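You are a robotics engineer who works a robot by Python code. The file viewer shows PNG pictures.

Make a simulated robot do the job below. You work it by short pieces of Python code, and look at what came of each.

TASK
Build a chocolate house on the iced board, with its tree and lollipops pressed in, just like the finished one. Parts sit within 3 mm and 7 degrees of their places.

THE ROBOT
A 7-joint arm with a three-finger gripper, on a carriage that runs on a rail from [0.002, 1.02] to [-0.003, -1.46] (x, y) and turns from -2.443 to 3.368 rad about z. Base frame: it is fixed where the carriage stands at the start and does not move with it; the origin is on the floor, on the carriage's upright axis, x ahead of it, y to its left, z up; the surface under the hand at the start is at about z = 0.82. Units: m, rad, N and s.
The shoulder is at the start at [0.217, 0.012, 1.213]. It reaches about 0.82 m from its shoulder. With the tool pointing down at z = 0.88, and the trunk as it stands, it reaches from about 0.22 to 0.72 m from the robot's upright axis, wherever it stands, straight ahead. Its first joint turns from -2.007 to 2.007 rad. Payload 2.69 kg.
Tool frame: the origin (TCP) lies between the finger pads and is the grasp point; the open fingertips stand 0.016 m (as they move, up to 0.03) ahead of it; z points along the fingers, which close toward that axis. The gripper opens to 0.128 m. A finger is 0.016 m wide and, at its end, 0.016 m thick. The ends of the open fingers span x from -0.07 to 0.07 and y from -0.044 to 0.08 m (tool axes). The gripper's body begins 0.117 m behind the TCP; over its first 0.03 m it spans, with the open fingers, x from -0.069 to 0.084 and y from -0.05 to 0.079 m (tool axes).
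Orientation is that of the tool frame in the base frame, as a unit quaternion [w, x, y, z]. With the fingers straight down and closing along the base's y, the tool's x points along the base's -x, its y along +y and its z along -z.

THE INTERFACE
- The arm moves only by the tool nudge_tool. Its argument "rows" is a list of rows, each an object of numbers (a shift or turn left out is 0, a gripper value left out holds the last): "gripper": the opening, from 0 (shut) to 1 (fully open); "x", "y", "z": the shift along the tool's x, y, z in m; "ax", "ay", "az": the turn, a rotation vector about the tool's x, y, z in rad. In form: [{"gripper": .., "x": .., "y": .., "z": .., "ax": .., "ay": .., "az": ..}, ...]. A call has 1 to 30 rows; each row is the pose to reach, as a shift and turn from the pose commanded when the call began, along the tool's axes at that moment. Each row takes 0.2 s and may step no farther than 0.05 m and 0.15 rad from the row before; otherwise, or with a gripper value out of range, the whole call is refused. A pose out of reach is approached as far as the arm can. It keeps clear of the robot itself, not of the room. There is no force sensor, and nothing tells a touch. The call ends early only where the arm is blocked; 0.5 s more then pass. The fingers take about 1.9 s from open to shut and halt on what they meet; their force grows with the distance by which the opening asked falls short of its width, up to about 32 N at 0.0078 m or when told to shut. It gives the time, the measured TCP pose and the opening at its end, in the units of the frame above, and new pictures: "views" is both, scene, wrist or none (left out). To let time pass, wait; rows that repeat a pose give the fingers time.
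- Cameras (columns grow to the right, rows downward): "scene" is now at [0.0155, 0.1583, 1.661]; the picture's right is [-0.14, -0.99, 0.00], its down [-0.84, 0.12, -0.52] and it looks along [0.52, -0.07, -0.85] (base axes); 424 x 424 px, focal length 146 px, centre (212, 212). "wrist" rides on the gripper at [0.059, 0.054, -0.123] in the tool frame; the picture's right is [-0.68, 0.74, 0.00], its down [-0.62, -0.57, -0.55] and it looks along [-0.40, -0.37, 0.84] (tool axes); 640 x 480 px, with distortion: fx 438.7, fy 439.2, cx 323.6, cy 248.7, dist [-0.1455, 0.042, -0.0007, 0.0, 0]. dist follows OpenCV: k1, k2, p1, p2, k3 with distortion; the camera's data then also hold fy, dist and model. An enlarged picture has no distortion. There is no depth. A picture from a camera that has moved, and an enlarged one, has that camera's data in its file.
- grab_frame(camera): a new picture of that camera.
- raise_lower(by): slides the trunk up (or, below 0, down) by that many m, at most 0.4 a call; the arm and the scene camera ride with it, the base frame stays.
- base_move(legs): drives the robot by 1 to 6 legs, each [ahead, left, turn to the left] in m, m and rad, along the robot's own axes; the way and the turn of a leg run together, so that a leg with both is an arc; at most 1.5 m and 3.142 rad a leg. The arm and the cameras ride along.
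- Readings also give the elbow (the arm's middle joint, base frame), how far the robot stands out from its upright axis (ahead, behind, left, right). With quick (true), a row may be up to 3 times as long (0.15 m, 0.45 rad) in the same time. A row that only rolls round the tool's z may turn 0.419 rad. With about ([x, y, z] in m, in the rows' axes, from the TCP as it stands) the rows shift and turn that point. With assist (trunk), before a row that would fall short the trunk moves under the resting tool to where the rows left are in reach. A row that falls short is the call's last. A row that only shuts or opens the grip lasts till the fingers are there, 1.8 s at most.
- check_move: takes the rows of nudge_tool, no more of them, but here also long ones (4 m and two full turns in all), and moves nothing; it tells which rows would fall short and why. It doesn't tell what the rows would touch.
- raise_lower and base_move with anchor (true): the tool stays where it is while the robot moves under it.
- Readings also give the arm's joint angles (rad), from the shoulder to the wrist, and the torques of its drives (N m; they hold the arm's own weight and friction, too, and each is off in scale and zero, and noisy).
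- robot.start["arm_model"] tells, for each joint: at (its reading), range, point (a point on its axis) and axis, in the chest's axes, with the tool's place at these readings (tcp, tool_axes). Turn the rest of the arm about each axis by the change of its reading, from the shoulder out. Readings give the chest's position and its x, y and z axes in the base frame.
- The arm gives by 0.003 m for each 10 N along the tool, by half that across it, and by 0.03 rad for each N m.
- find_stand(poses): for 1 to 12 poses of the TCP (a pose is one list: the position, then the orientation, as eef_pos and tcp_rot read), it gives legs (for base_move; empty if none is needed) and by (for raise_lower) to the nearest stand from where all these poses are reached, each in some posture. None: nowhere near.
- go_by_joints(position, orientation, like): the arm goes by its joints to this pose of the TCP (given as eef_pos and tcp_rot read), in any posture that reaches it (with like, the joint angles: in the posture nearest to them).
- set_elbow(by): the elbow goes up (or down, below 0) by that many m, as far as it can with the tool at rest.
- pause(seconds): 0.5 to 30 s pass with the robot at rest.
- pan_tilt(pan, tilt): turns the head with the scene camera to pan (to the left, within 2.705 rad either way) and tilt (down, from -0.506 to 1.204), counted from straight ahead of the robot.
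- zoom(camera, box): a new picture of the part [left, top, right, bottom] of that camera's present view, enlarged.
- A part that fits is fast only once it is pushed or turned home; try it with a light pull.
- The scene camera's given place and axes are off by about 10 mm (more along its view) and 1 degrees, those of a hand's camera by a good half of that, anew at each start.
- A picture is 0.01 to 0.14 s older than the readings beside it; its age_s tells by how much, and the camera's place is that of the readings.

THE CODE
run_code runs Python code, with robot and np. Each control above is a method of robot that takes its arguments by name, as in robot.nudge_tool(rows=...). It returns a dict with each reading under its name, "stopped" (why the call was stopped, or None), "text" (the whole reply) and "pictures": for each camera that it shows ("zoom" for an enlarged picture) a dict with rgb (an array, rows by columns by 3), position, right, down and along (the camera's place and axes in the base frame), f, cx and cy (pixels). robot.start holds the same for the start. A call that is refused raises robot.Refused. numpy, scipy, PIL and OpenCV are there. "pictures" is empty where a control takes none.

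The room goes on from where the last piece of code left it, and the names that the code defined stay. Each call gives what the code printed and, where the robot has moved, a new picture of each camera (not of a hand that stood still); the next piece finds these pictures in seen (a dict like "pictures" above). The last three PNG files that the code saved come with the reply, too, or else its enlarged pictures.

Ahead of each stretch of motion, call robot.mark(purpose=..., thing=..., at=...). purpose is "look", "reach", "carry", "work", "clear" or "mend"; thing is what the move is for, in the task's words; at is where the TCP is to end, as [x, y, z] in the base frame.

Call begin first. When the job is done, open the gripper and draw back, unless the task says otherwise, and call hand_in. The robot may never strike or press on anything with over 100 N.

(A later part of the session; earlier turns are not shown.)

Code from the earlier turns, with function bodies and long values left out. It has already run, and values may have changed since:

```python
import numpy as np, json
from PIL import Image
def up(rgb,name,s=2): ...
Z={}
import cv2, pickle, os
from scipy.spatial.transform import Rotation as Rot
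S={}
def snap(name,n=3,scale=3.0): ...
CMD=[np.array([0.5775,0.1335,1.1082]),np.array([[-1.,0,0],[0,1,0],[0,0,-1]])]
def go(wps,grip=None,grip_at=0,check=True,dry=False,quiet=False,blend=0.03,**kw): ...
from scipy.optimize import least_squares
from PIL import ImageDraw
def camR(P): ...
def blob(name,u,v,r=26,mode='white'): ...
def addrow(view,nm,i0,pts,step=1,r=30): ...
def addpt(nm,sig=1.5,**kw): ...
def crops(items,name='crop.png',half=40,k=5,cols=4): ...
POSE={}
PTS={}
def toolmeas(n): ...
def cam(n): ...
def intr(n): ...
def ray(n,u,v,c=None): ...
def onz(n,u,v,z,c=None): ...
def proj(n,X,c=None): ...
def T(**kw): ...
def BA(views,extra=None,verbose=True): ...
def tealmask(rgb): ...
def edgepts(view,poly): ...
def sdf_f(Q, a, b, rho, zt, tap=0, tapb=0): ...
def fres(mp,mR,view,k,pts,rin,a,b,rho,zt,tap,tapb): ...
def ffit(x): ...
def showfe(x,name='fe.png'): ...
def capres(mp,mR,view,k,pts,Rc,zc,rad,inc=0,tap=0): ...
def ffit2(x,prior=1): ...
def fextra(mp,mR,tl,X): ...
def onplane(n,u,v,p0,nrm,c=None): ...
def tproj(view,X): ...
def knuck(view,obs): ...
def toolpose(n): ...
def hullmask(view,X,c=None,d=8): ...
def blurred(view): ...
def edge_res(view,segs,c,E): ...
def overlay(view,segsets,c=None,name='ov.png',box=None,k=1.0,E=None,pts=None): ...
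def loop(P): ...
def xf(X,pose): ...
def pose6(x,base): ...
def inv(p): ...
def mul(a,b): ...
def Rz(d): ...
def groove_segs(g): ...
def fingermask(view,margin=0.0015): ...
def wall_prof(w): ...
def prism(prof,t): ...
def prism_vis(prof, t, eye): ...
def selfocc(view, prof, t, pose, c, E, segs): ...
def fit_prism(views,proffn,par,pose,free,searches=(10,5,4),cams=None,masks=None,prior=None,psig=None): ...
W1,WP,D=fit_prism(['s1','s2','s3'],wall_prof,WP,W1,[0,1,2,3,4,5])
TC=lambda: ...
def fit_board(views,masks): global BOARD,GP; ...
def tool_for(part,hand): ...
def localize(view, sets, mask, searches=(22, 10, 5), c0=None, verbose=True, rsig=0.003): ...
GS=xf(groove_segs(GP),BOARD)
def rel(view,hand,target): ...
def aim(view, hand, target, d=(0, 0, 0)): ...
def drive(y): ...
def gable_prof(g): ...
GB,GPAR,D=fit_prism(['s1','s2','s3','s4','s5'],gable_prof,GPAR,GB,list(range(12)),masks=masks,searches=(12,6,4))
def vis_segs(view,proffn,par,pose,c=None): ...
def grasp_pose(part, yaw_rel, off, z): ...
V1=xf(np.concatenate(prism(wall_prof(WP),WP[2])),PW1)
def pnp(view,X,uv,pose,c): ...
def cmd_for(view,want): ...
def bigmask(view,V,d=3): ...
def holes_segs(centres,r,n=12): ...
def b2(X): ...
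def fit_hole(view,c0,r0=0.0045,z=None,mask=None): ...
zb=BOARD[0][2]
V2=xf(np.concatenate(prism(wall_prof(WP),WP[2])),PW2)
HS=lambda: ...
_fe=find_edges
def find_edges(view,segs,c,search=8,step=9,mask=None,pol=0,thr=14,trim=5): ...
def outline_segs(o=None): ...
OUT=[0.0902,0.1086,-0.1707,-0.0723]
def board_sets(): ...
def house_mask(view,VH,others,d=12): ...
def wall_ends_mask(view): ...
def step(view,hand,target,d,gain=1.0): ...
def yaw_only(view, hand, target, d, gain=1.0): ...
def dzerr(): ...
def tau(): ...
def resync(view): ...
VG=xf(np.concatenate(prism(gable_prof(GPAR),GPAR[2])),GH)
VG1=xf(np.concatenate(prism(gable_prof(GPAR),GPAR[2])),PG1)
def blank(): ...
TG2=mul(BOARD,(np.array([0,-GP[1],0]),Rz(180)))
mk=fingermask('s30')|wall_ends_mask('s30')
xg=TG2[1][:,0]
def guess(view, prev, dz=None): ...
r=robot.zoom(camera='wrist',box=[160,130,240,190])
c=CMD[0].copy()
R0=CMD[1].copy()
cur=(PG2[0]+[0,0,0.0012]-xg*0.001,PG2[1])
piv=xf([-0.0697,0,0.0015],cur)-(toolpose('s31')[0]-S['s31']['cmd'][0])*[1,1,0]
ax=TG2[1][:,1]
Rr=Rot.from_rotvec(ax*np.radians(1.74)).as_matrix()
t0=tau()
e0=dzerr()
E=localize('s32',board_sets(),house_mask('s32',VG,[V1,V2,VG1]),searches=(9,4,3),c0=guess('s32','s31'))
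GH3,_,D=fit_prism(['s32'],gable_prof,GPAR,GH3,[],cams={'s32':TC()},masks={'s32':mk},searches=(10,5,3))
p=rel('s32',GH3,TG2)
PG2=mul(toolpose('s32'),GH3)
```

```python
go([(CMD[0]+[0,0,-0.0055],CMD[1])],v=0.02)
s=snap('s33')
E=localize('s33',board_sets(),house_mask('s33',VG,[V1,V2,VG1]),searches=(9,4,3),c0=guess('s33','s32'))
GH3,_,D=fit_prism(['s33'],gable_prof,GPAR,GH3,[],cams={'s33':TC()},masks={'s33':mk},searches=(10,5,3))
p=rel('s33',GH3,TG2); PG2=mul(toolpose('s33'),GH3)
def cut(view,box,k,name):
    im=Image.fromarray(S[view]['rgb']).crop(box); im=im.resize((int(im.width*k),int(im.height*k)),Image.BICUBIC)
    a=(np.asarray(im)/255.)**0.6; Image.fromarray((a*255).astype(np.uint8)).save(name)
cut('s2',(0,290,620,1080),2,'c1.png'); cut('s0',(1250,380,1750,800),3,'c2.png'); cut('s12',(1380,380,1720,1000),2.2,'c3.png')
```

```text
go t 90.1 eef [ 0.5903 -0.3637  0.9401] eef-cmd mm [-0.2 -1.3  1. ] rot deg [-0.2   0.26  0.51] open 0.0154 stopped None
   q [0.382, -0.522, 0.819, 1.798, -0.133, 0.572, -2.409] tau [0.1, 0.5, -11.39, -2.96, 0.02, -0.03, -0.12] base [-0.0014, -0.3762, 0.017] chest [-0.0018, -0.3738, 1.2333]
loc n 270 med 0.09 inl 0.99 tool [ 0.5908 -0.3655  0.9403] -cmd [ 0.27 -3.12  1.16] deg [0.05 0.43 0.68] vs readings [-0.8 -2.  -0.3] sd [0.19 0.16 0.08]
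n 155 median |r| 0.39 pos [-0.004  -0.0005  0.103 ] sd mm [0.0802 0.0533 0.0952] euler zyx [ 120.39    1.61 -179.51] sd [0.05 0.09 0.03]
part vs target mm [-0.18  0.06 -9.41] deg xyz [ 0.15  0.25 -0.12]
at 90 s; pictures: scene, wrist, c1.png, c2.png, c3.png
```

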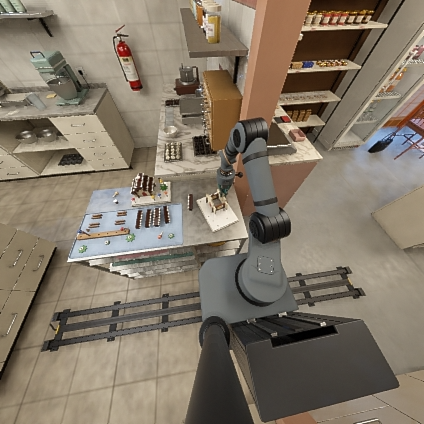

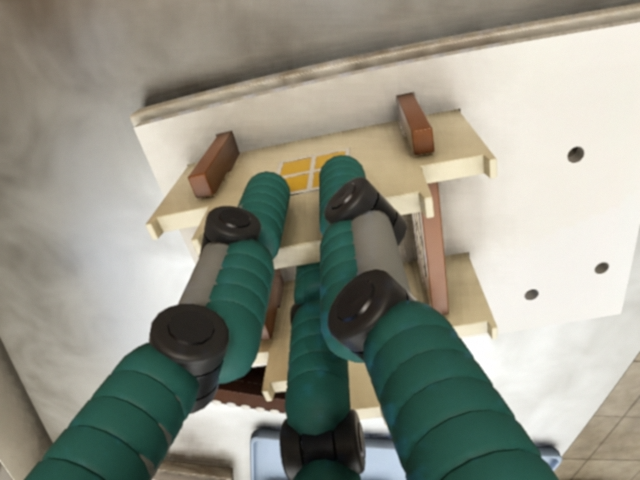

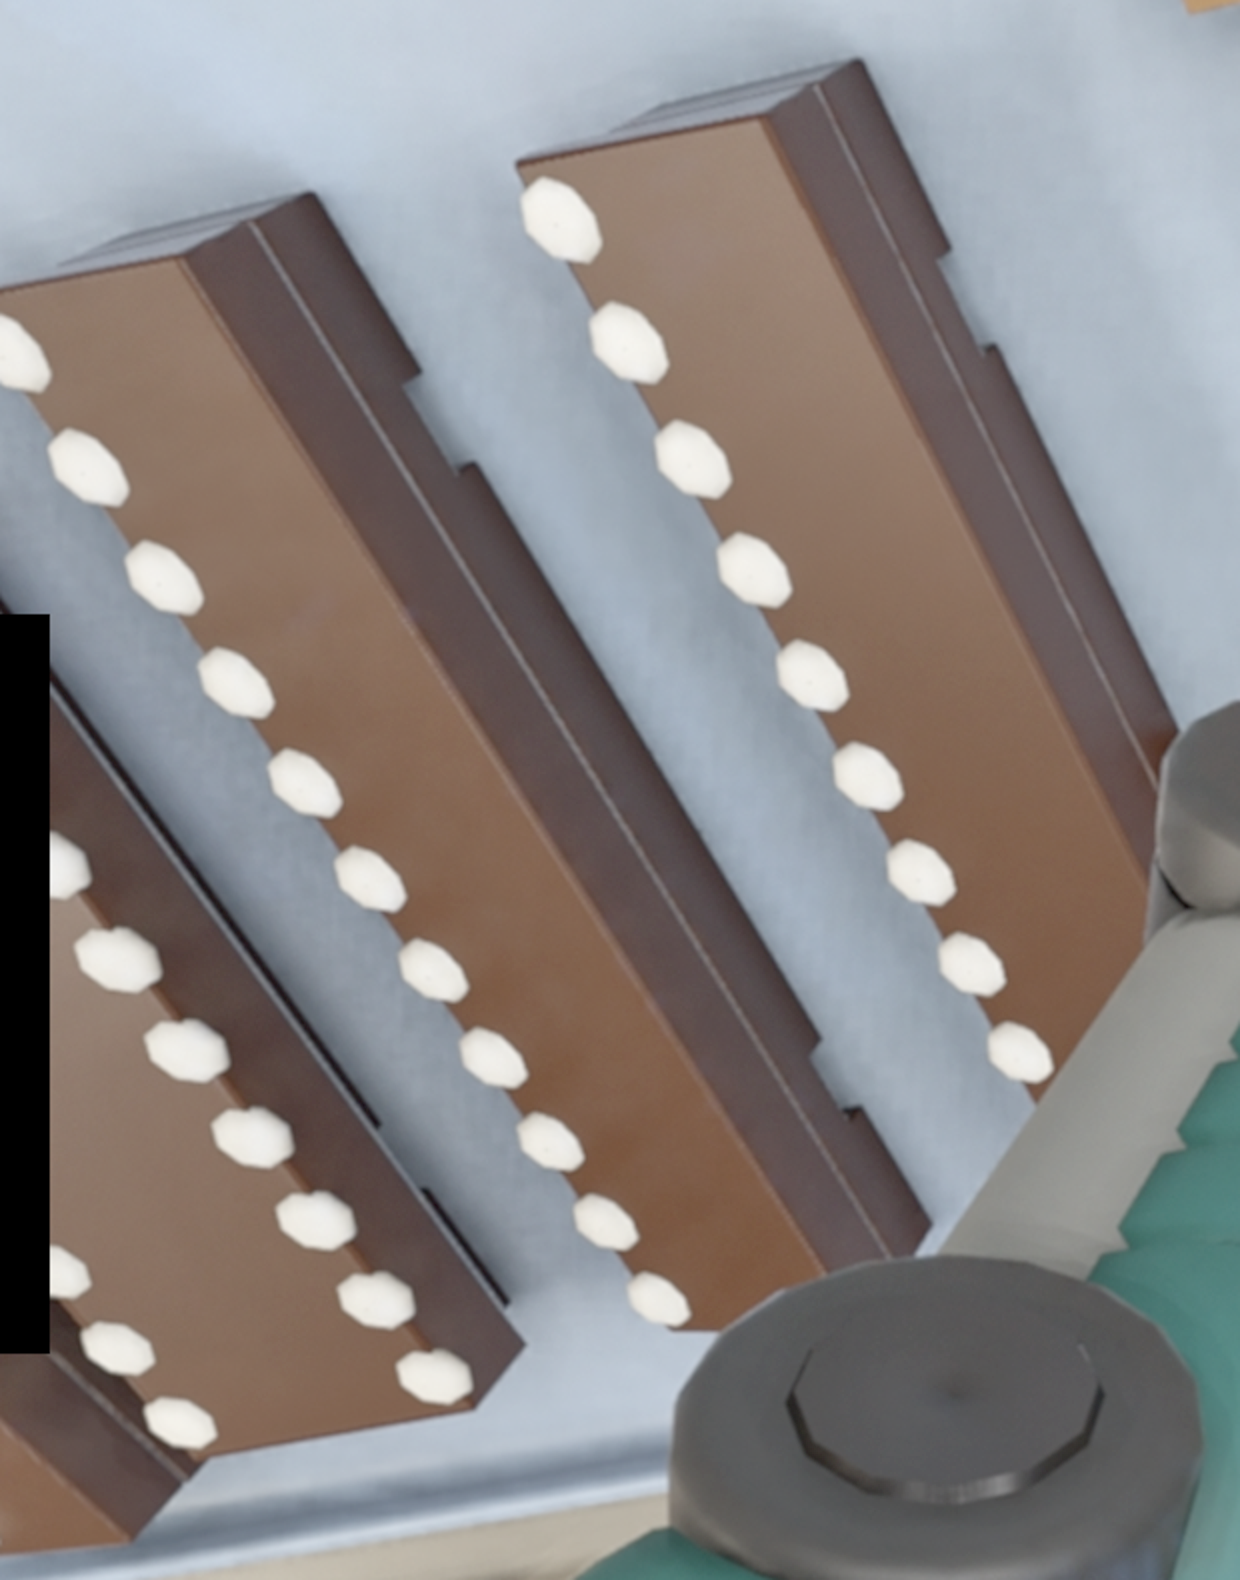

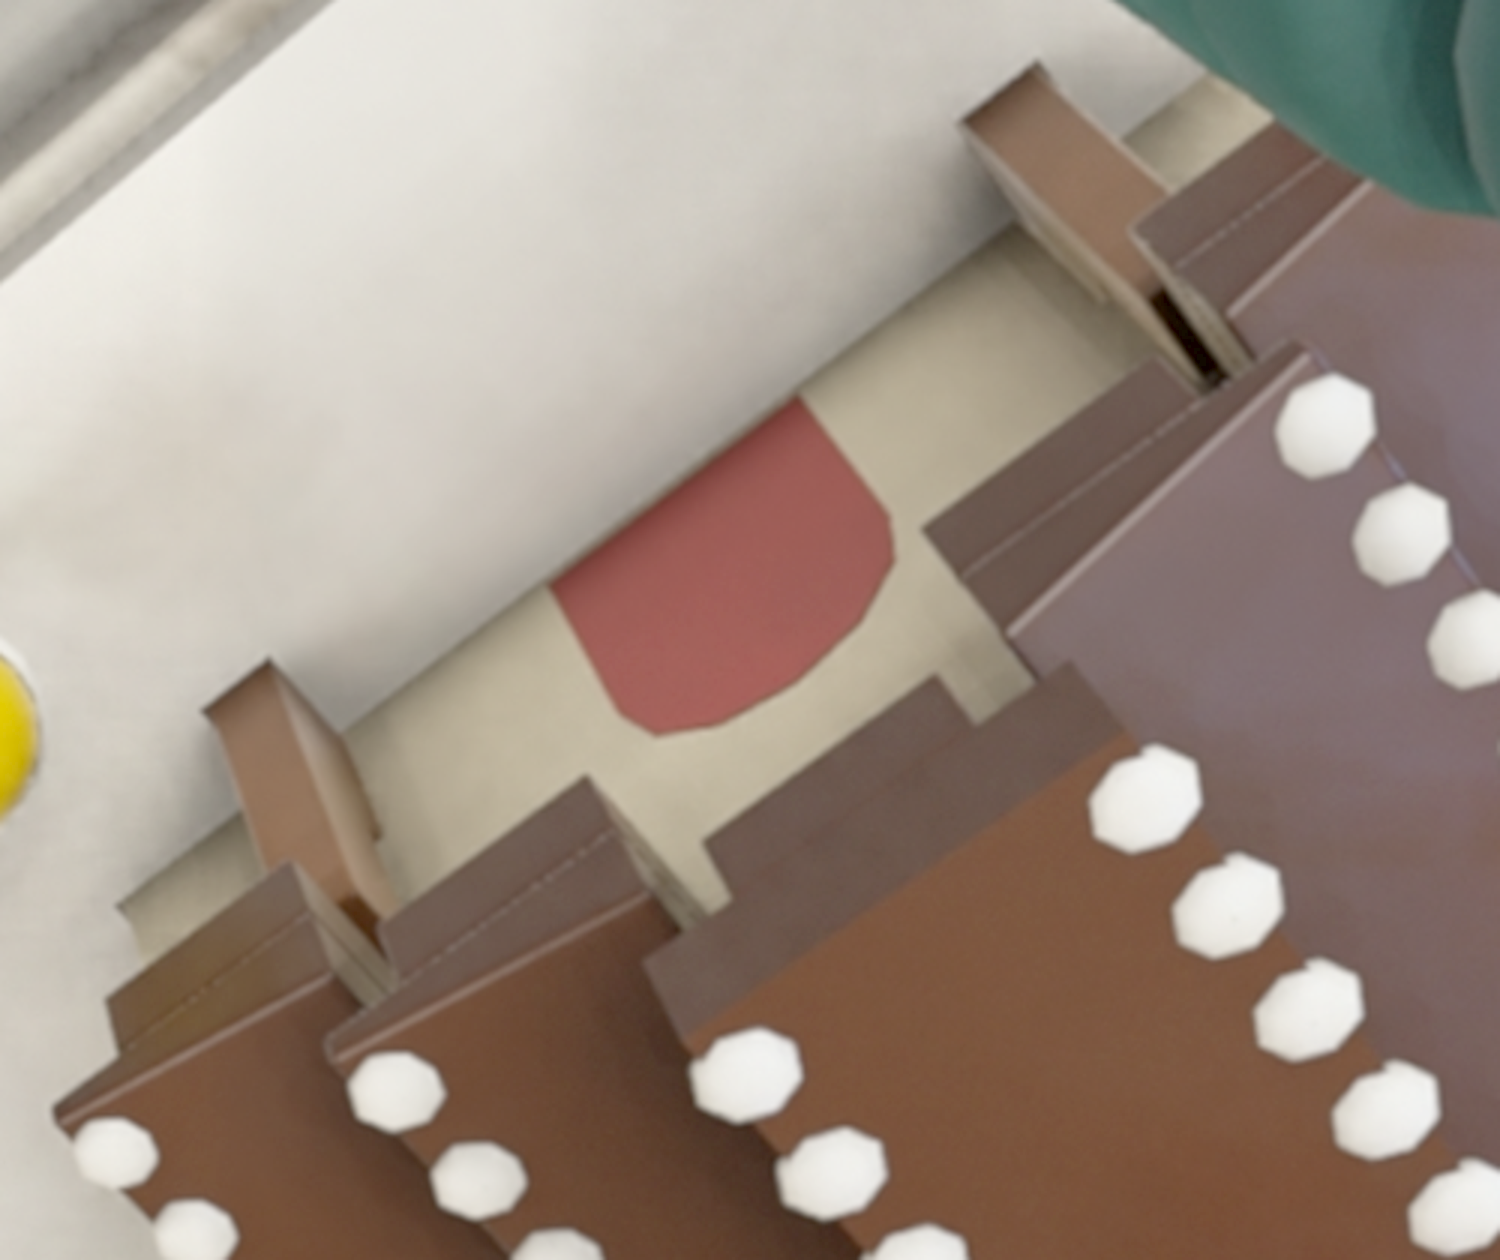

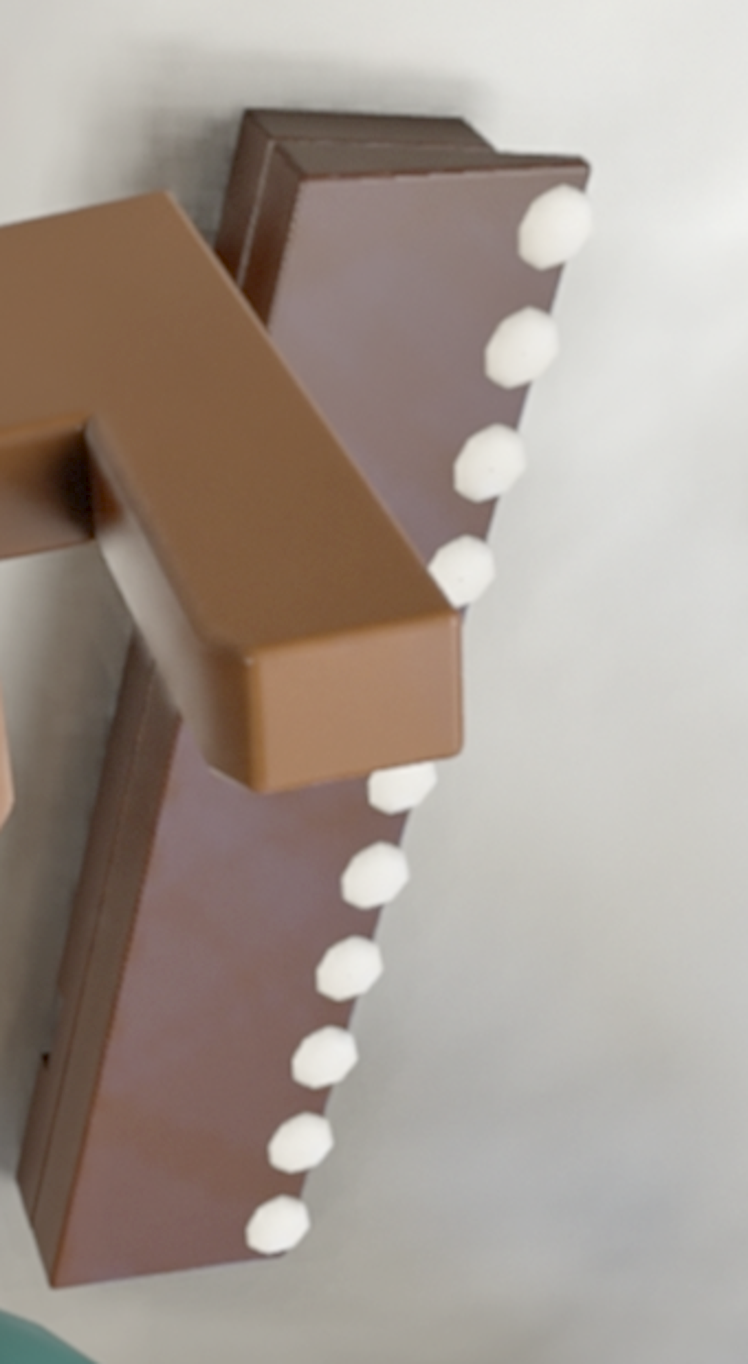

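```python
def ext_tris(prof,x0,x1):
    n=len(prof); A=np.c_[np.full(n,x0),prof]; B=np.c_[np.full(n,x1),prof]; Tt=[]
    for i in range(n):
        j=(i+1)%n; Tt+=[(A[i],A[j],B[j]),(A[i],B[j],B[i])]
    for i in range(1,n-1): Tt+=[(A[0],A[i],A[i+1]),(B[0],B[i],B[i+1])]
    return Tt
def bar_model(p):
    L,wk,hk,wc,hi,ho,n0,n1,nd,by,bz,bp=p
    prof=np.array([(0,0),(wk,0),(wk,hk),(wc,hk),(wc,ho),(0,hi)]); sg=[]
    for sx in(1,-1):
        sg+=list(loop(np.c_[np.full(6,sx*L),prof]))
        for y in(0,wk):
            q=[(sx*L,y,0),(sx*n1,y,0),(sx*n1,y,nd),(sx*n0,y,nd),(sx*n0,y,0),(0,y,0)]
            sg+=[(q[i],q[i+1]) for i in range(5)]
    for y,z in prof[3:]: sg.append(((-L,y,z),(L,y,z)))
    tr=ext_tris(np.array([(0,hk),(wc,hk),(wc,ho),(0,hi)]),-L,L)+ext_tris(np.array([(0,nd),(wk,nd),(wk,hk),(0,hk)]),-L,L)
    for a,b in((-L,-n1),(-n0,n0),(n1,L)): tr+=ext_tris(np.array([(0,0),(wk,0),(wk,nd),(0,nd)]),a,b)
    beads=np.array([((i-5)*bp,by,bz) for i in range(11)])
    return np.array(sg,float),np.array(tr,float),beads
def ridge_model(p):
    L,wk,hk,wc,hi,ho,n0,n1,nd,by,bz,bp=p
    prof=np.array([(-wk,0),(wk,0),(wk,hk),(wc,hk),(wc,hi),(-wc,hi),(-wc,hk),(-wk,hk)]); sg=[]
    for sx in(1,-1):
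        sg+=list(loop(np.c_[np.full(8,sx*L),prof]))
        for y in(-wk,wk):
            q=[(sx*L,y,0),(sx*n1,y,0),(sx*n1,y,nd),(sx*n0,y,nd),(sx*n0,y,0),(0,y,0)]
            sg+=[(q[i],q[i+1]) for i in range(5)]
    for y,z in prof[3:7]: sg.append(((-L,y,z),(L,y,z)))
    tr=ext_tris(np.array([(-wc,hk),(wc,hk),(wc,hi),(-wc,hi)]),-L,L)+ext_tris(np.array([(-wk,nd),(wk,nd),(wk,hk),(-wk,hk)]),-L,L)
    for a,b in((-L,-n1),(-n0,n0),(n1,L)): tr+=ext_tris(np.array([(-wk,0),(wk,0),(wk,nd),(-wk,nd)]),a,b)
    beads=np.array([((i-5)*bp,s*by,bz) for s in(1,-1) for i in range(11)])
    return np.array(sg,float),np.array(tr,float),beads
def occluded(P,tris,eye,eps=0.0008):
    d=P-eye; Ld=np.linalg.norm(d,axis=1); d=d/Ld[:,None]
    e1=tris[:,1]-tris[:,0]; e2=tris[:,2]-tris[:,0]; sv=eye-tris[:,0]
    h=np.cross(d[:,None],e2[None]); a=(h*e1[None]).sum(-1); a=np.where(np.abs(a)<1e-14,1e-14,a)
    u=(h*sv[None]).sum(-1)/a; q=np.cross(sv,e1); v=(d@q.T)/a; t=(q*e2).sum(-1)[None]/a
    return ((u>=0)&(v>=0)&(u+v<=1)&(t>0.01)&(t<Ld[:,None]-eps)).any(1)
def subdiv_plan(sg,ds=0.004):
    out=[]
    for i,(a,b) in enumerate(sg):
        n=max(1,int(round(np.linalg.norm(b-a)/ds))); out+=[(i,k/n,(k+1)/n) for k in range(n)]
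    return np.array(out)
def subsegs(sg,pl):
    i=pl[:,0].astype(int); a=sg[i,0]; d=sg[i,1]-a; return np.stack([a+d*pl[:,1:2],a+d*pl[:,2:3]],1)
def visplan(sg,tris,eye):
    pl=subdiv_plan(sg); ss=subsegs(sg,pl)
    ok=~(occluded(ss[:,0]*0.85+ss[:,1]*0.15,tris,eye)|occluded(ss[:,0]*0.15+ss[:,1]*0.85,tris,eye)); return pl[ok]
def find_beads(view,B,c,mask,tol=12):
    out=[]; uv=proj(view,B,c); H,W=mask.shape; f=intr(view)[0]
    for i,(u,v) in enumerate(uv):
        d=(B[i]-c[0])@c[1][:,2]
        if d<0.05: continue
        r=f*0.0042/d*np.linalg.norm(B[i]-c[0])/d
        if not(r+14<u<W-r-14 and r+14<v<H-r-14): continue
        if mask[int(v-r*0.8):int(v+r*0.8),int(u-r*0.8):int(u+r*0.8)].any(): continue
        px=S[view]['rgb'][int(v),int(u)]
        if px.min()<110 or px.max()-px.min()>45: continue
        b=blob(view,u,v,int(r+12))
        if b is not None and np.hypot(b[0]-u,b[1]-v)<tol: out.append((i,*b))
    return np.array(out).reshape(-1,3)
def fit_model(items,model,par,free=(),searches=(8,4,3),psig=None,verbose=True,thr=9):
    # items: list of [pose, {view:(camera,mask,other_tris)}]
    par0=np.array(par,float); free=list(free); n=len(items); x=np.zeros(6*n+len(free))
    def get(x):
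        p=par0.copy(); p[free]+=x[6*n:]; return [pose6(x[6*i:6*i+6],items[i][0]) for i in range(n)],p
    ps=np.tile(psig if psig is not None else np.r_[[0.003]*3,[0.03]*3],n)
    for sr in searches:
        poses,p=get(x); sg,tr,bd=model(p); D=[]
        for i,(_,views) in enumerate(items):
            for v,(c,m,ot) in views.items():
                tw=xf(tr,poses[i]); tw=np.r_[tw,ot] if ot is not None else tw
                pl=visplan(xf(sg,poses[i]),tw,c[0]); m2=m.copy(); Bw=xf(bd,poses[i])
                for b,(u,w) in zip(Bw,proj(v,Bw,c)):
                    dd=(b-c[0])@c[1][:,2]
                    if abs(u)<9999 and abs(w)<9999 and dd>0.03: cv2.circle(m2,(int(u),int(w)),int(intr(v)[0]*0.0052/dd*np.linalg.norm(b-c[0])/dd+sr/2),1,-1)
                E=_fe(v,subsegs(xf(sg,poses[i]),pl),c,sr,9,m2,0,thr,3); Bd=find_beads(v,Bw,c,m,tol=sr+4)
                if len(Bd): Bd=Bd[~occluded(Bw[Bd[:,0].astype(int)]+[0,0,0.0]-(Bw[Bd[:,0].astype(int)]-c[0])*0.03,tw,c[0])]
                D.append((i,v,c,pl,E,Bd))
        def res(x):
            poses,p=get(x); sg,tr,bd=model(p); r=[]
            for i,v,c,pl,E,Bd in D:
                if len(E): r.append(edge_res(v,subsegs(xf(sg,poses[i]),pl),c,E))
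                if len(Bd): r.append(((proj(v,xf(bd[Bd[:,0].astype(int)],poses[i]),c)-Bd[:,1:])*1.2).ravel())
            return np.concatenate(r+[x[:6*n]/ps,x[6*n:]/0.002])
        sol=least_squares(res,x,loss='cauchy',f_scale=2 if sr>6 else 1,x_scale=0.001); x=sol.x
    poses,p=get(x); sd=np.sqrt(np.diag(np.linalg.inv(sol.jac.T@sol.jac)))
    if verbose:
        print('n',len(sol.fun),'beads',sum(len(d[5]) for d in D),'med',np.median(np.abs(sol.fun)).round(2))
        for i,q in enumerate(poses): print('  pos',q[0],'ypr',Rot.from_matrix(q[1]).as_euler('ZYX',degrees=True).round(2),'sd mm',np.round(sd[6*i:6*i+3]*1e3,2),'deg',np.degrees(sd[6*i+3:6*i+6]).round(2))
        if free: print('  par',np.round(p*1e3,2),'sd',np.round(sd[6*n:]*1e3,2))
    return poses,p,D
def mvis(view,model,par,pose,c=None,ot=None):
    c=c or cam(view); sg,tr,bd=model(par); tw=xf(tr,pose); tw=np.r_[tw,ot] if ot is not None else tw
    return subsegs(xf(sg,pose),visplan(xf(sg,pose),tw,c[0]))
# first guesses from picked corners of the leftmost bar
b0,b10=PTS['B1_0'],PTS['B1_10']; print(b0,b10)
ib=onz('s2',431,319.5,0.8272); print('inner bottom',ib)
for uv in[(409.5,333),(383.5,349),(475.5,415),(469,419),(492.5,464.5),(498.5,462.5)]: print(onplane('s2',*uv,ib,[0.005,1,0]))
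print('outer top',onplane('s2',258,371.5,ib,[1,-0.005,0]), T(s2=(258,371.5),s5=(456,128),s1=(422,367)))
print('inner top',T(s2=(383.5,349),s5=(593,112),s1=(467,303)),'inner bottom',T(s2=(431,319.5),s5=(627,100),s1=(497,285)))
print({k:PTS[k] for k in['B2_0','B2_10','B3_1','B3_10','B4_0','B4_10','Rl_0','Rl_10','Rr_3','Rr_10','HLU_0','HLU_10','HLL_0','HLL_10','HRl_0'] if k in PTS})
```

```text
[0.4772 0.1834 0.8429] [0.5973 0.1828 0.8429]
inner bottom [0.4721 0.2102 0.8272]
[0.4722 0.2102 0.837 ]
[0.4724 0.2102 0.8481]
[0.4908 0.2101 0.8275]
[0.4907 0.2101 0.8306]
[0.5004 0.2101 0.8299]
[0.5008 0.2101 0.8273]
outer top [0.4719 0.1809 0.8404] (array([0.4718, 0.1814, 0.8412]), array([0.01, 0.01, 0.02]))
inner top (array([0.4721, 0.2107, 0.8497]), array([0.39, 0.22, 0.59])) inner bottom (array([0.4719, 0.2107, 0.8282]), array([0.09, 0.22, 0.29]))
{'B2_10': array([0.5969, 0.1237, 0.8428]), 'B3_1': array([0.5049, 0.0016, 0.8428]), 'B3_10': array([0.6119, 0.0159, 0.8428]), 'B4_0': array([ 0.5725, -0.1241,  0.8382]), 'B4_10': array([ 0.6921, -0.1348,  0.8381]), 'Rl_0': array([0.4767, 0.0988, 0.8505]), 'Rl_10': array([0.5968, 0.0982, 0.8505]), 'Rr_3': array([0.5126, 0.0643, 0.8505]), 'Rr_10': array([0.5966, 0.0639, 0.8505]), 'HLU_0': array([0.7034, 0.2127, 0.9347]), 'HLU_10': array([0.8235, 0.2126, 0.9346]), 'HLL_0': array([0.7035, 0.2396, 0.9146]), 'HLL_10': array([0.8235, 0.2395, 0.9146]), 'HRl_0': array([0.7037, 0.1864, 0.9625])}
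at 90 s; pictures: none, as the robot has not moved
```

```python
BP=np.array([0.0652,0.0205,0.0095,0.0293,0.0215,0.0130,0.0364,0.0466,0.003,0.0273,0.0150,0.0120])
def bar_from_beads(b0,b10,flip):
    d=b10-b0; yaw=np.degrees(np.arctan2(d[1],d[0]))+(180 if flip else 0); R=Rz(yaw)
    return ((b0+b10)/2-R@np.array([0,BP[9],BP[10]]),R)
ext=lambda a,b,i:(a-(b-a)*i/(10-i))
BAR={'B1':bar_from_beads(PTS['B1_0'],PTS['B1_10'],1),'B2':bar_from_beads(ext(PTS['B2_2'],PTS['B2_10'],2),PTS['B2_10'],1),'B3':bar_from_beads(ext(PTS['B3_1'],PTS['B3_10'],1),PTS['B3_10'],1),'B4':bar_from_beads(PTS['B4_0'],PTS['B4_10'],0)}
RP=np.array([0.0652,0.011,0.0095,0.019,0.0215,0,0.0364,0.0466,0.003,0.0172,0.0227,0.0120])
RID=((PTS['Rl_0']+PTS['Rl_10'])/2-[0,0.0172,0.0227],Rz(-0.28))
VW1=xf(np.concatenate(prism(wall_prof(WP),WP[2])),(np.array([-0.0032,-0.0017,0.0591]),Rot.from_euler('ZYX',[120.06,-0.1,-179.45],degrees=True).as_matrix()))
MK={v:fingermask(v) for v in['s0','s1','s2','s3','s5','s6','s7','s12','s13']}
for v in['s5','s6','s7','s12','s13']: MK[v]|=hullmask(v,VW1,TC(),d=14)
def others(k):
    t=[xf(bar_model(BP)[1],p) for n,p in BAR.items() if n!=k]
    if k!='R': t.append(xf(ridge_model(RP)[1],RID))
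    return np.concatenate(t)
vs={'B1':['s0','s1','s2','s3','s5'],'B2':['s0','s1','s2','s5'],'B3':['s0','s1'],'B4':['s0','s1','s6','s7','s12']}
for it in range(2):
    items=[[BAR[k],{v:(cam(v),MK[v],others(k)) for v in vs[k]}] for k in vs]
    poses,BP,D=fit_model(items,bar_model,BP,free=range(12),searches=(8,4) if it==0 else (3,),psig=np.r_[[0.003]*3,0.002,0.002,0.03],verbose=it==1)
    BAR=dict(zip(vs,poses))
(RID,),RP,DR=fit_model([[RID,{v:(cam(v),MK[v],others('R')) for v in['s0','s1','s2','s5']}]],ridge_model,RP,free=[0,1,2,3,4,6,7,8,9,10,11],psig=np.r_[0.003,0.003,0.0003,0.002,0.002,0.03])
overlay('s5',[mvis('s5',bar_model,BP,BAR['B1']),mvis('s5',bar_model,BP,BAR['B2']),mvis('s5',ridge_model,RP,RID)],box=(0,80,780,860),k=1.7,name='ov.png')
overlay('s12',[mvis('s12',bar_model,BP,BAR['B4'])],box=(1350,380,1720,1000),k=2,name='ov2.png')
```

```text
n 2182 beads 126 med 0.3
  pos [0.5375 0.2104 0.8281] ypr [179.8    0.09  -1.08] sd mm [0.02 0.04 0.08] deg [0.11 0.07 0.04]
  pos [0.537  0.1512 0.8279] ypr [179.67  -0.09  -0.06] sd mm [0.02 0.04 0.07] deg [0.08 0.07 0.04]
  pos [0.5489 0.0346 0.8274] ypr [-172.32   -0.05   -0.26] sd mm [0.04 0.07 0.12] deg [0.1  0.11 0.07]
  pos [ 0.6299 -0.1566  0.8231] ypr [-5.18  0.02 -0.18] sd mm [0.04 0.05 0.06] deg [0.1  0.04 0.04]
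  par [65.88 21.4  13.64 29.6  21.28 13.65 37.32 46.8   3.91 27.09 15.04 12.01] sd [0.02 0.09 0.11 0.05 0.05 0.1  0.07 0.06 0.07 0.04 0.06 0.01]
n 437 beads 59 med 0.13
  pos [0.5367 0.0813 0.8278] ypr [-0.37  0.12 -0.03] sd mm [0.03 0.07 0.29] deg [0.11 0.08 0.05]
  par [65.94  9.54 10.81 18.96 22.69  0.   36.4  46.6   3.   17.15 22.59 12.02] sd [0.05 0.3  0.31 0.08 0.34 2.   2.   2.   0.04 0.31 0.01]
at 90 s; pictures: ov.png, ov2.png
```

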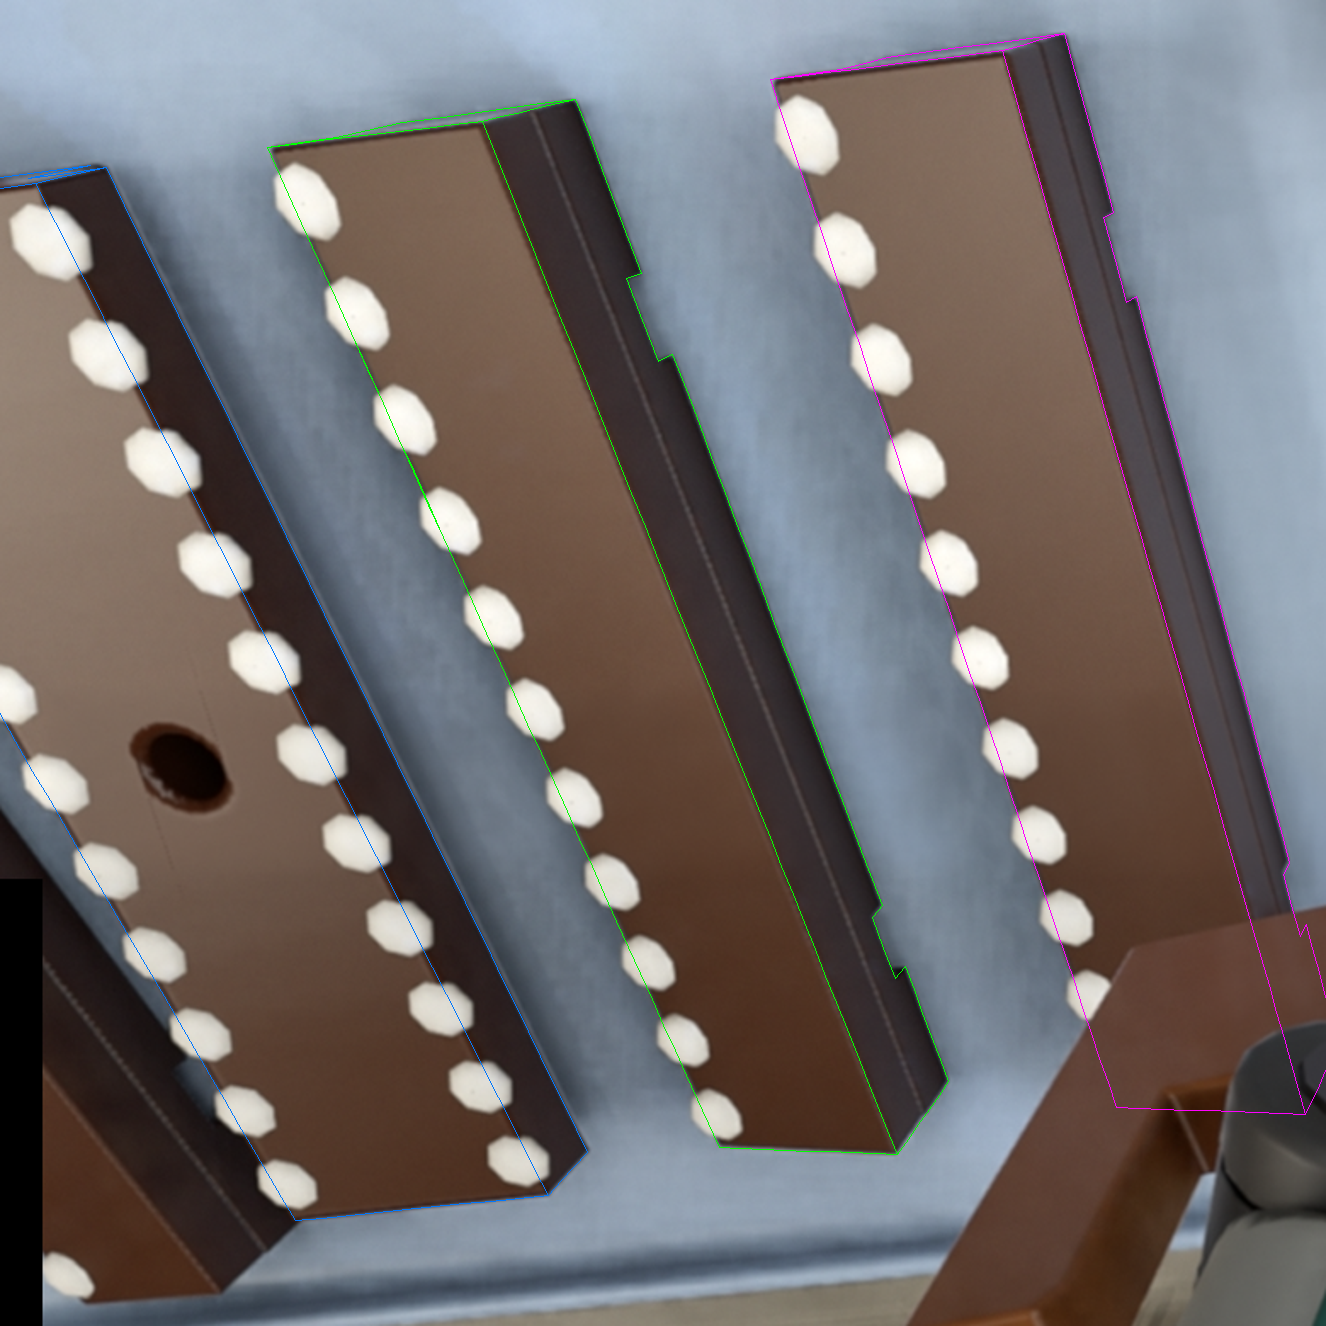

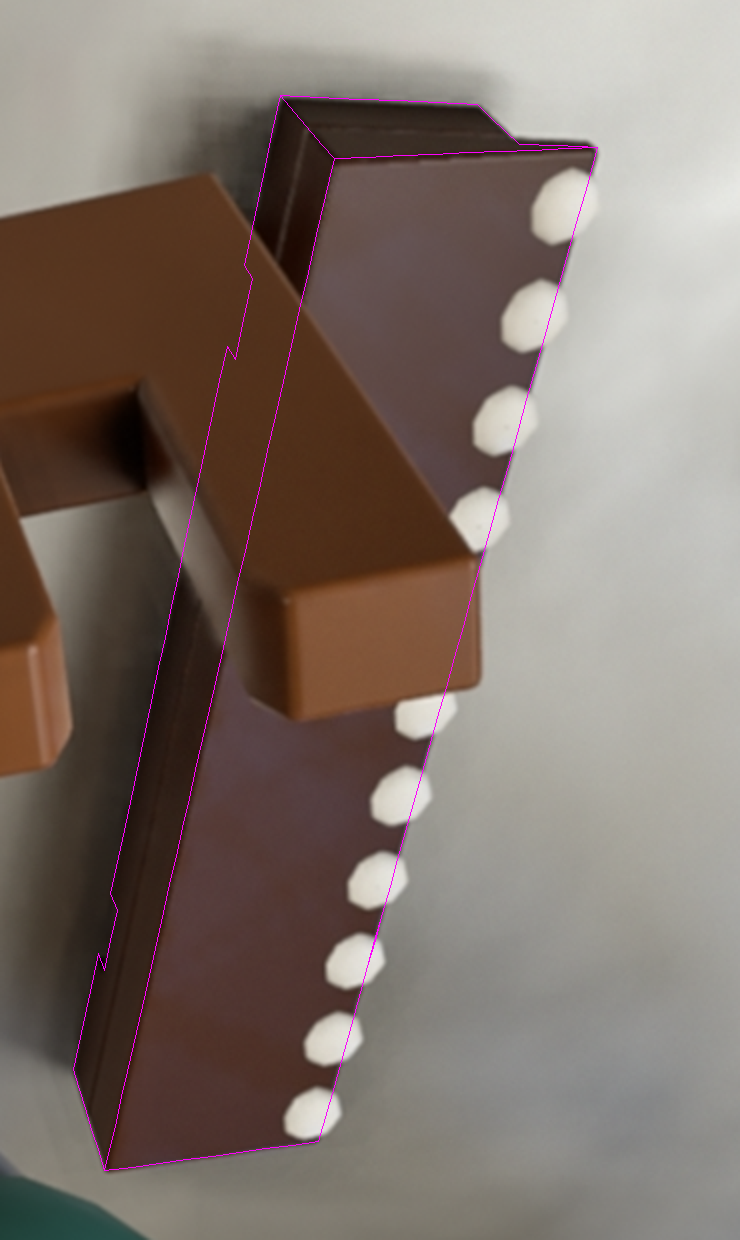

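```python
BP[2]=0.0105
print(PTS['HbFR'])
# finished board: house front faces -x, so board Y = -x, board X = +y
FB=(PTS['HbFR']-Rz(90)@np.array([OUT[2],OUT[1],0]),Rz(90)); FB[0][2]=zb
x=np.zeros(4); B0=FB
for sr in(12,5,3):
    g=lambda x:(B0[0]+x[:3],Rz(np.degrees(x[3]))@B0[1])
    DD=[(v,_fe(v,xf(outline_segs(),g(x)),cam(v),sr,9,MK[v],0,14,5)) for v in['s0','s1','s2','s5','s6']]
    x=least_squares(lambda x:np.concatenate([edge_res(v,xf(outline_segs(),g(x)),cam(v),E) for v,E in DD]),x,loss='cauchy',f_scale=0.7,x_scale=0.001).x
FB=g(x); print('FB',FB[0],Rot.from_matrix(FB[1]).as_euler('ZYX',degrees=True))
f2=lambda X:np.round(xf(X,inv(FB))*1e3,2)
for k in['HLU_0','HLU_10','HLL_0','HLL_10','HRl_0']: print(k,f2(PTS[k]))
def slot(side,level):
    y0=[0.0432,0.0165][level]; z=[0.0514,0.0716][level]
    return (np.array([side*y0,0,z]),Rz(-90*side))
FBAR={(s,l):mul(FB,slot(s,l)) for s in(1,-1) for l in(0,1)}; FR=mul(FB,(np.array([0,0,0.0925]),Rz(90)))
def fo(k): return np.concatenate([xf(bar_model(BP)[1],p) for n,p in FBAR.items() if n!=k]+([xf(ridge_model(RP)[1],FR)] if k!='R' else []))
for k in FBAR:
    (q,),_,_=fit_model([[FBAR[k],{v:(cam(v),MK[v],fo(k)) for v in['s0','s1','s2','s5']}]],bar_model,BP,psig=np.r_[[0.003]*3,0.002,0.002,0.01],verbose=False); FBAR[k]=q; print(k,f2(q[0]))
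(FR,),RP2,_=fit_model([[FR,{v:(cam(v),MK[v],fo('R')) for v in['s0','s1','s2','s5']}]],ridge_model,RP,free=[1,2,4,10],psig=np.r_[[0.003]*3,0.002,0.002,0.01]); print('ridge',f2(FR[0]))
overlay('s0',[np.concatenate([mvis('s0',bar_model,BP,FBAR[k],ot=fo(k)) for k in FBAR]),mvis('s0',ridge_model,RP2,FR),xf(outline_segs(),FB)],box=(1000,350,2050,1100),k=1.6,name='ov.png')
def ball(view,u,v,hue):
    im=S[view]['rgb']; r=150; u0=max(0,u-r); v0=max(0,v-r); h=cv2.cvtColor(im[v0:v+r,u0:u+r],cv2.COLOR_RGB2HSV).astype(int)
    dh=np.abs((h[...,0]-hue+90)%180-90); m=((dh<9)&(h[...,1]>130)).astype(np.uint8)
    return m,u0,v0
for nm,o in dict(yellow=dict(s0=(1223,625),s1=(767,992),s5=(402,1081)),blue=dict(s0=(1138,740),s1=(716,1072),s5=(260,1130)),orange=dict(s0=(1061,845),s1=(669,1145),s5=(126,1174)),red=dict(s1=(1040,773),s2=(841,1208)),
                 chimtop=dict(s0=(1739,919),s1=(1087,1297)),treetip=dict(s0=(1293,1064),s1=(844,1343))).items():
    p,e=T(**o); print(nm,f2(p),e)
```

```text
[ 0.655  -0.0011  0.847 ]
FB [0.764  0.1691 0.8469] [89.8584  0.      0.    ]
HLU_0 [43.42 60.69 87.82]
HLU_10 [ 43.61 -59.41  87.73]
HLL_0 [70.37 60.68 67.79]
HLL_10 [ 70.58 -59.32  67.74]
HRl_0 [ 17.1   60.37 115.64]
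(1, 0) [42.98  0.31 52.46]
(1, 1) [16.1   0.42 72.8 ]
(-1, 0) [-43.32   0.63  52.9 ]
(-1, 1) [-16.41   0.56  72.74]
n 241 beads 33 med 0.37
  pos [0.7636 0.169  0.9398] ypr [179.96  -0.06   0.07] sd mm [0.07 0.07 0.1 ] deg [0.14 0.06 0.05]
  par [65.94 10.96 10.14 18.96 22.54  0.   36.4  46.6   3.   17.15 22.7  12.02] sd [0.09 0.11 0.16 0.11]
ridge [-0.07  0.43 92.99]
yellow [-65.17  90.48  33.48] [0.08 0.22 0.18]
blue [-108.02   78.58   33.85] [0.05 0.08 0.07]
orange [-151.92   66.11   33.  ] [0.21 0.13 0.13]
red [65.61 91.2  34.83] [0.04 0.04]
chimtop [ -0.33  -2.04 138.21] [0.29 0.29]
treetip [-128.6   -12.44   87.79] [0.22 0.22]
at 90 s; pictures: ov.png
```

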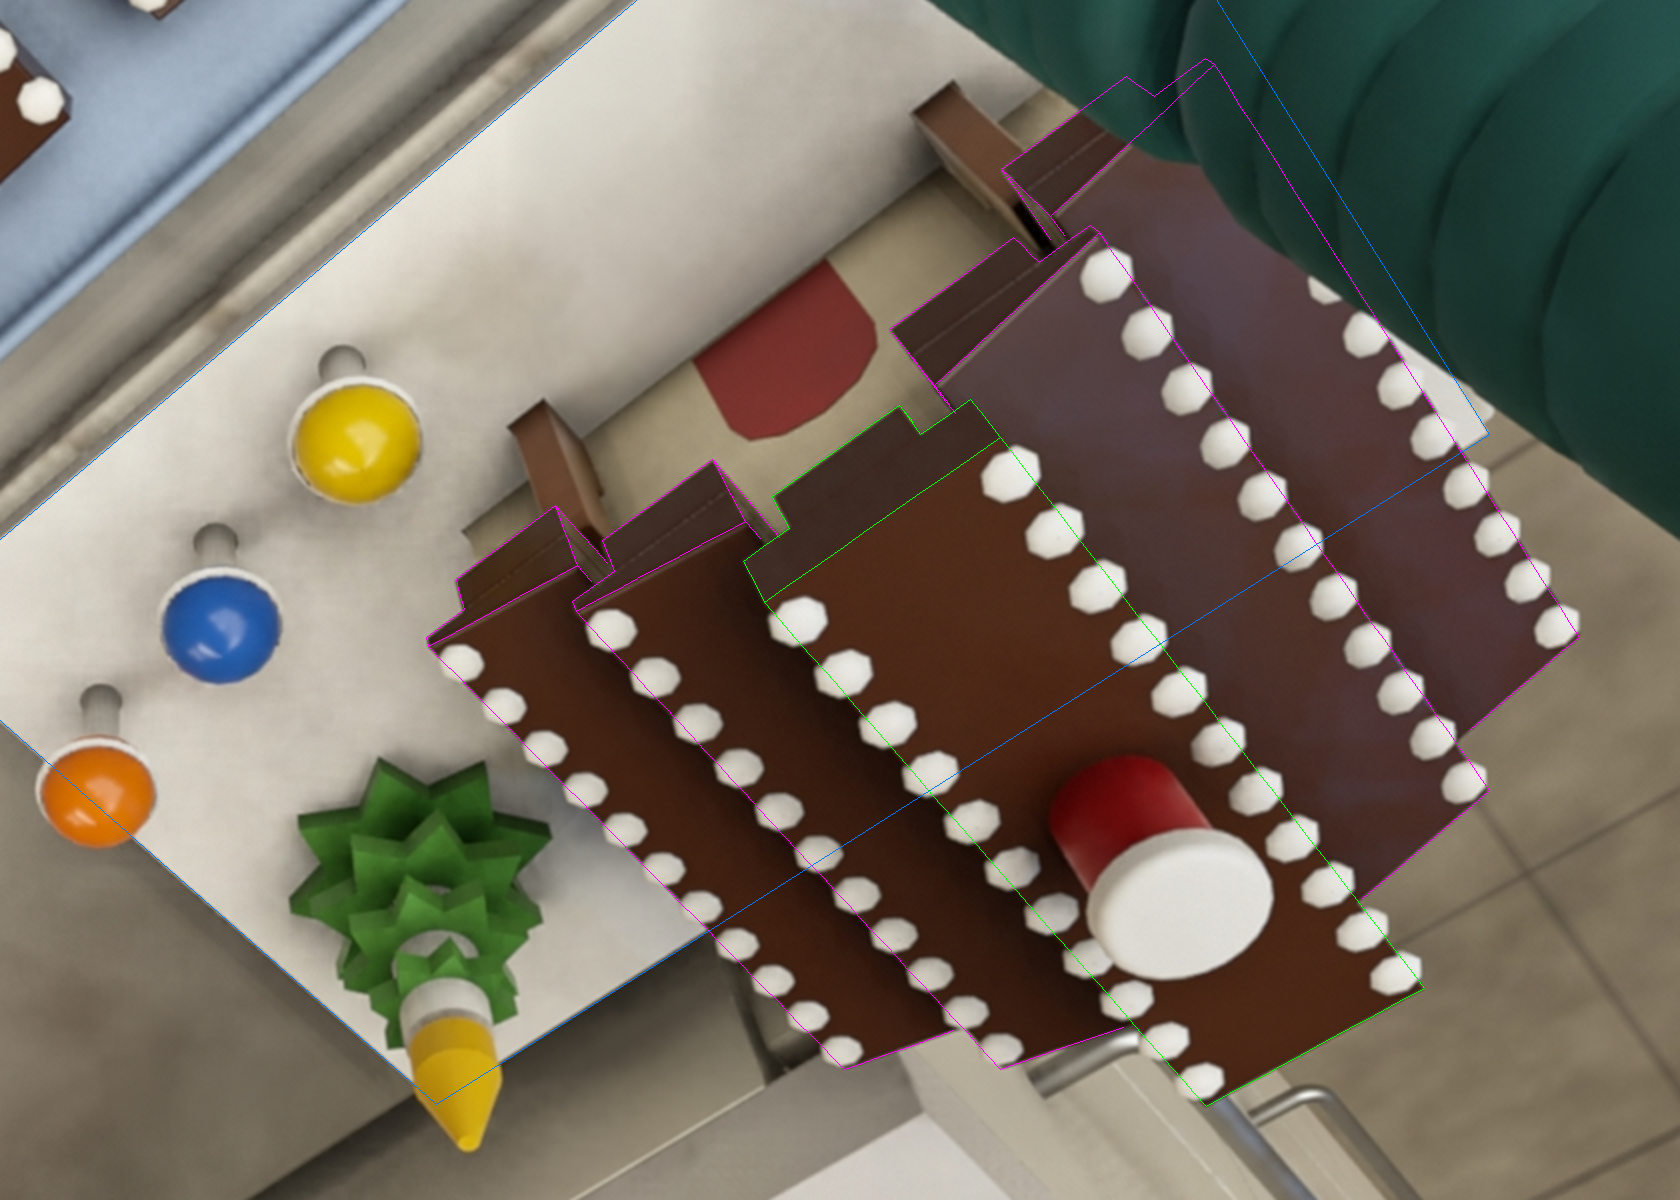

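```python
def tile(items,name,size=500,cols=4):
    out=Image.new('RGB',(size*min(cols,len(items)),size*((len(items)+cols-1)//cols)))
    for i,(v,u,w,h) in enumerate(items):
        t=Image.fromarray((S[v] if v in S else Z[v])['rgb']).crop((u-h,w-h,u+h,w+h)).resize((size,size),Image.BICUBIC); ImageDraw.Draw(t).text((3,3),f'{v} x0={u-h} y0={w-h} k={size/2/h:.3f}',fill=(255,0,255)); out.paste(t,((i%cols)*size,(i//cols)*size))
    out.save(name)
tile([('s1',625,130,125),('s5',955,125,125),('s1',1630,605,100),('s18',900,1110,125),('s19',880,1360,125),('s10',1410,125,125),('s11',1690,140,200),('s0',380,60,100)],'t.png',size=480)
```

```text
at 90 s; pictures: t.png
```

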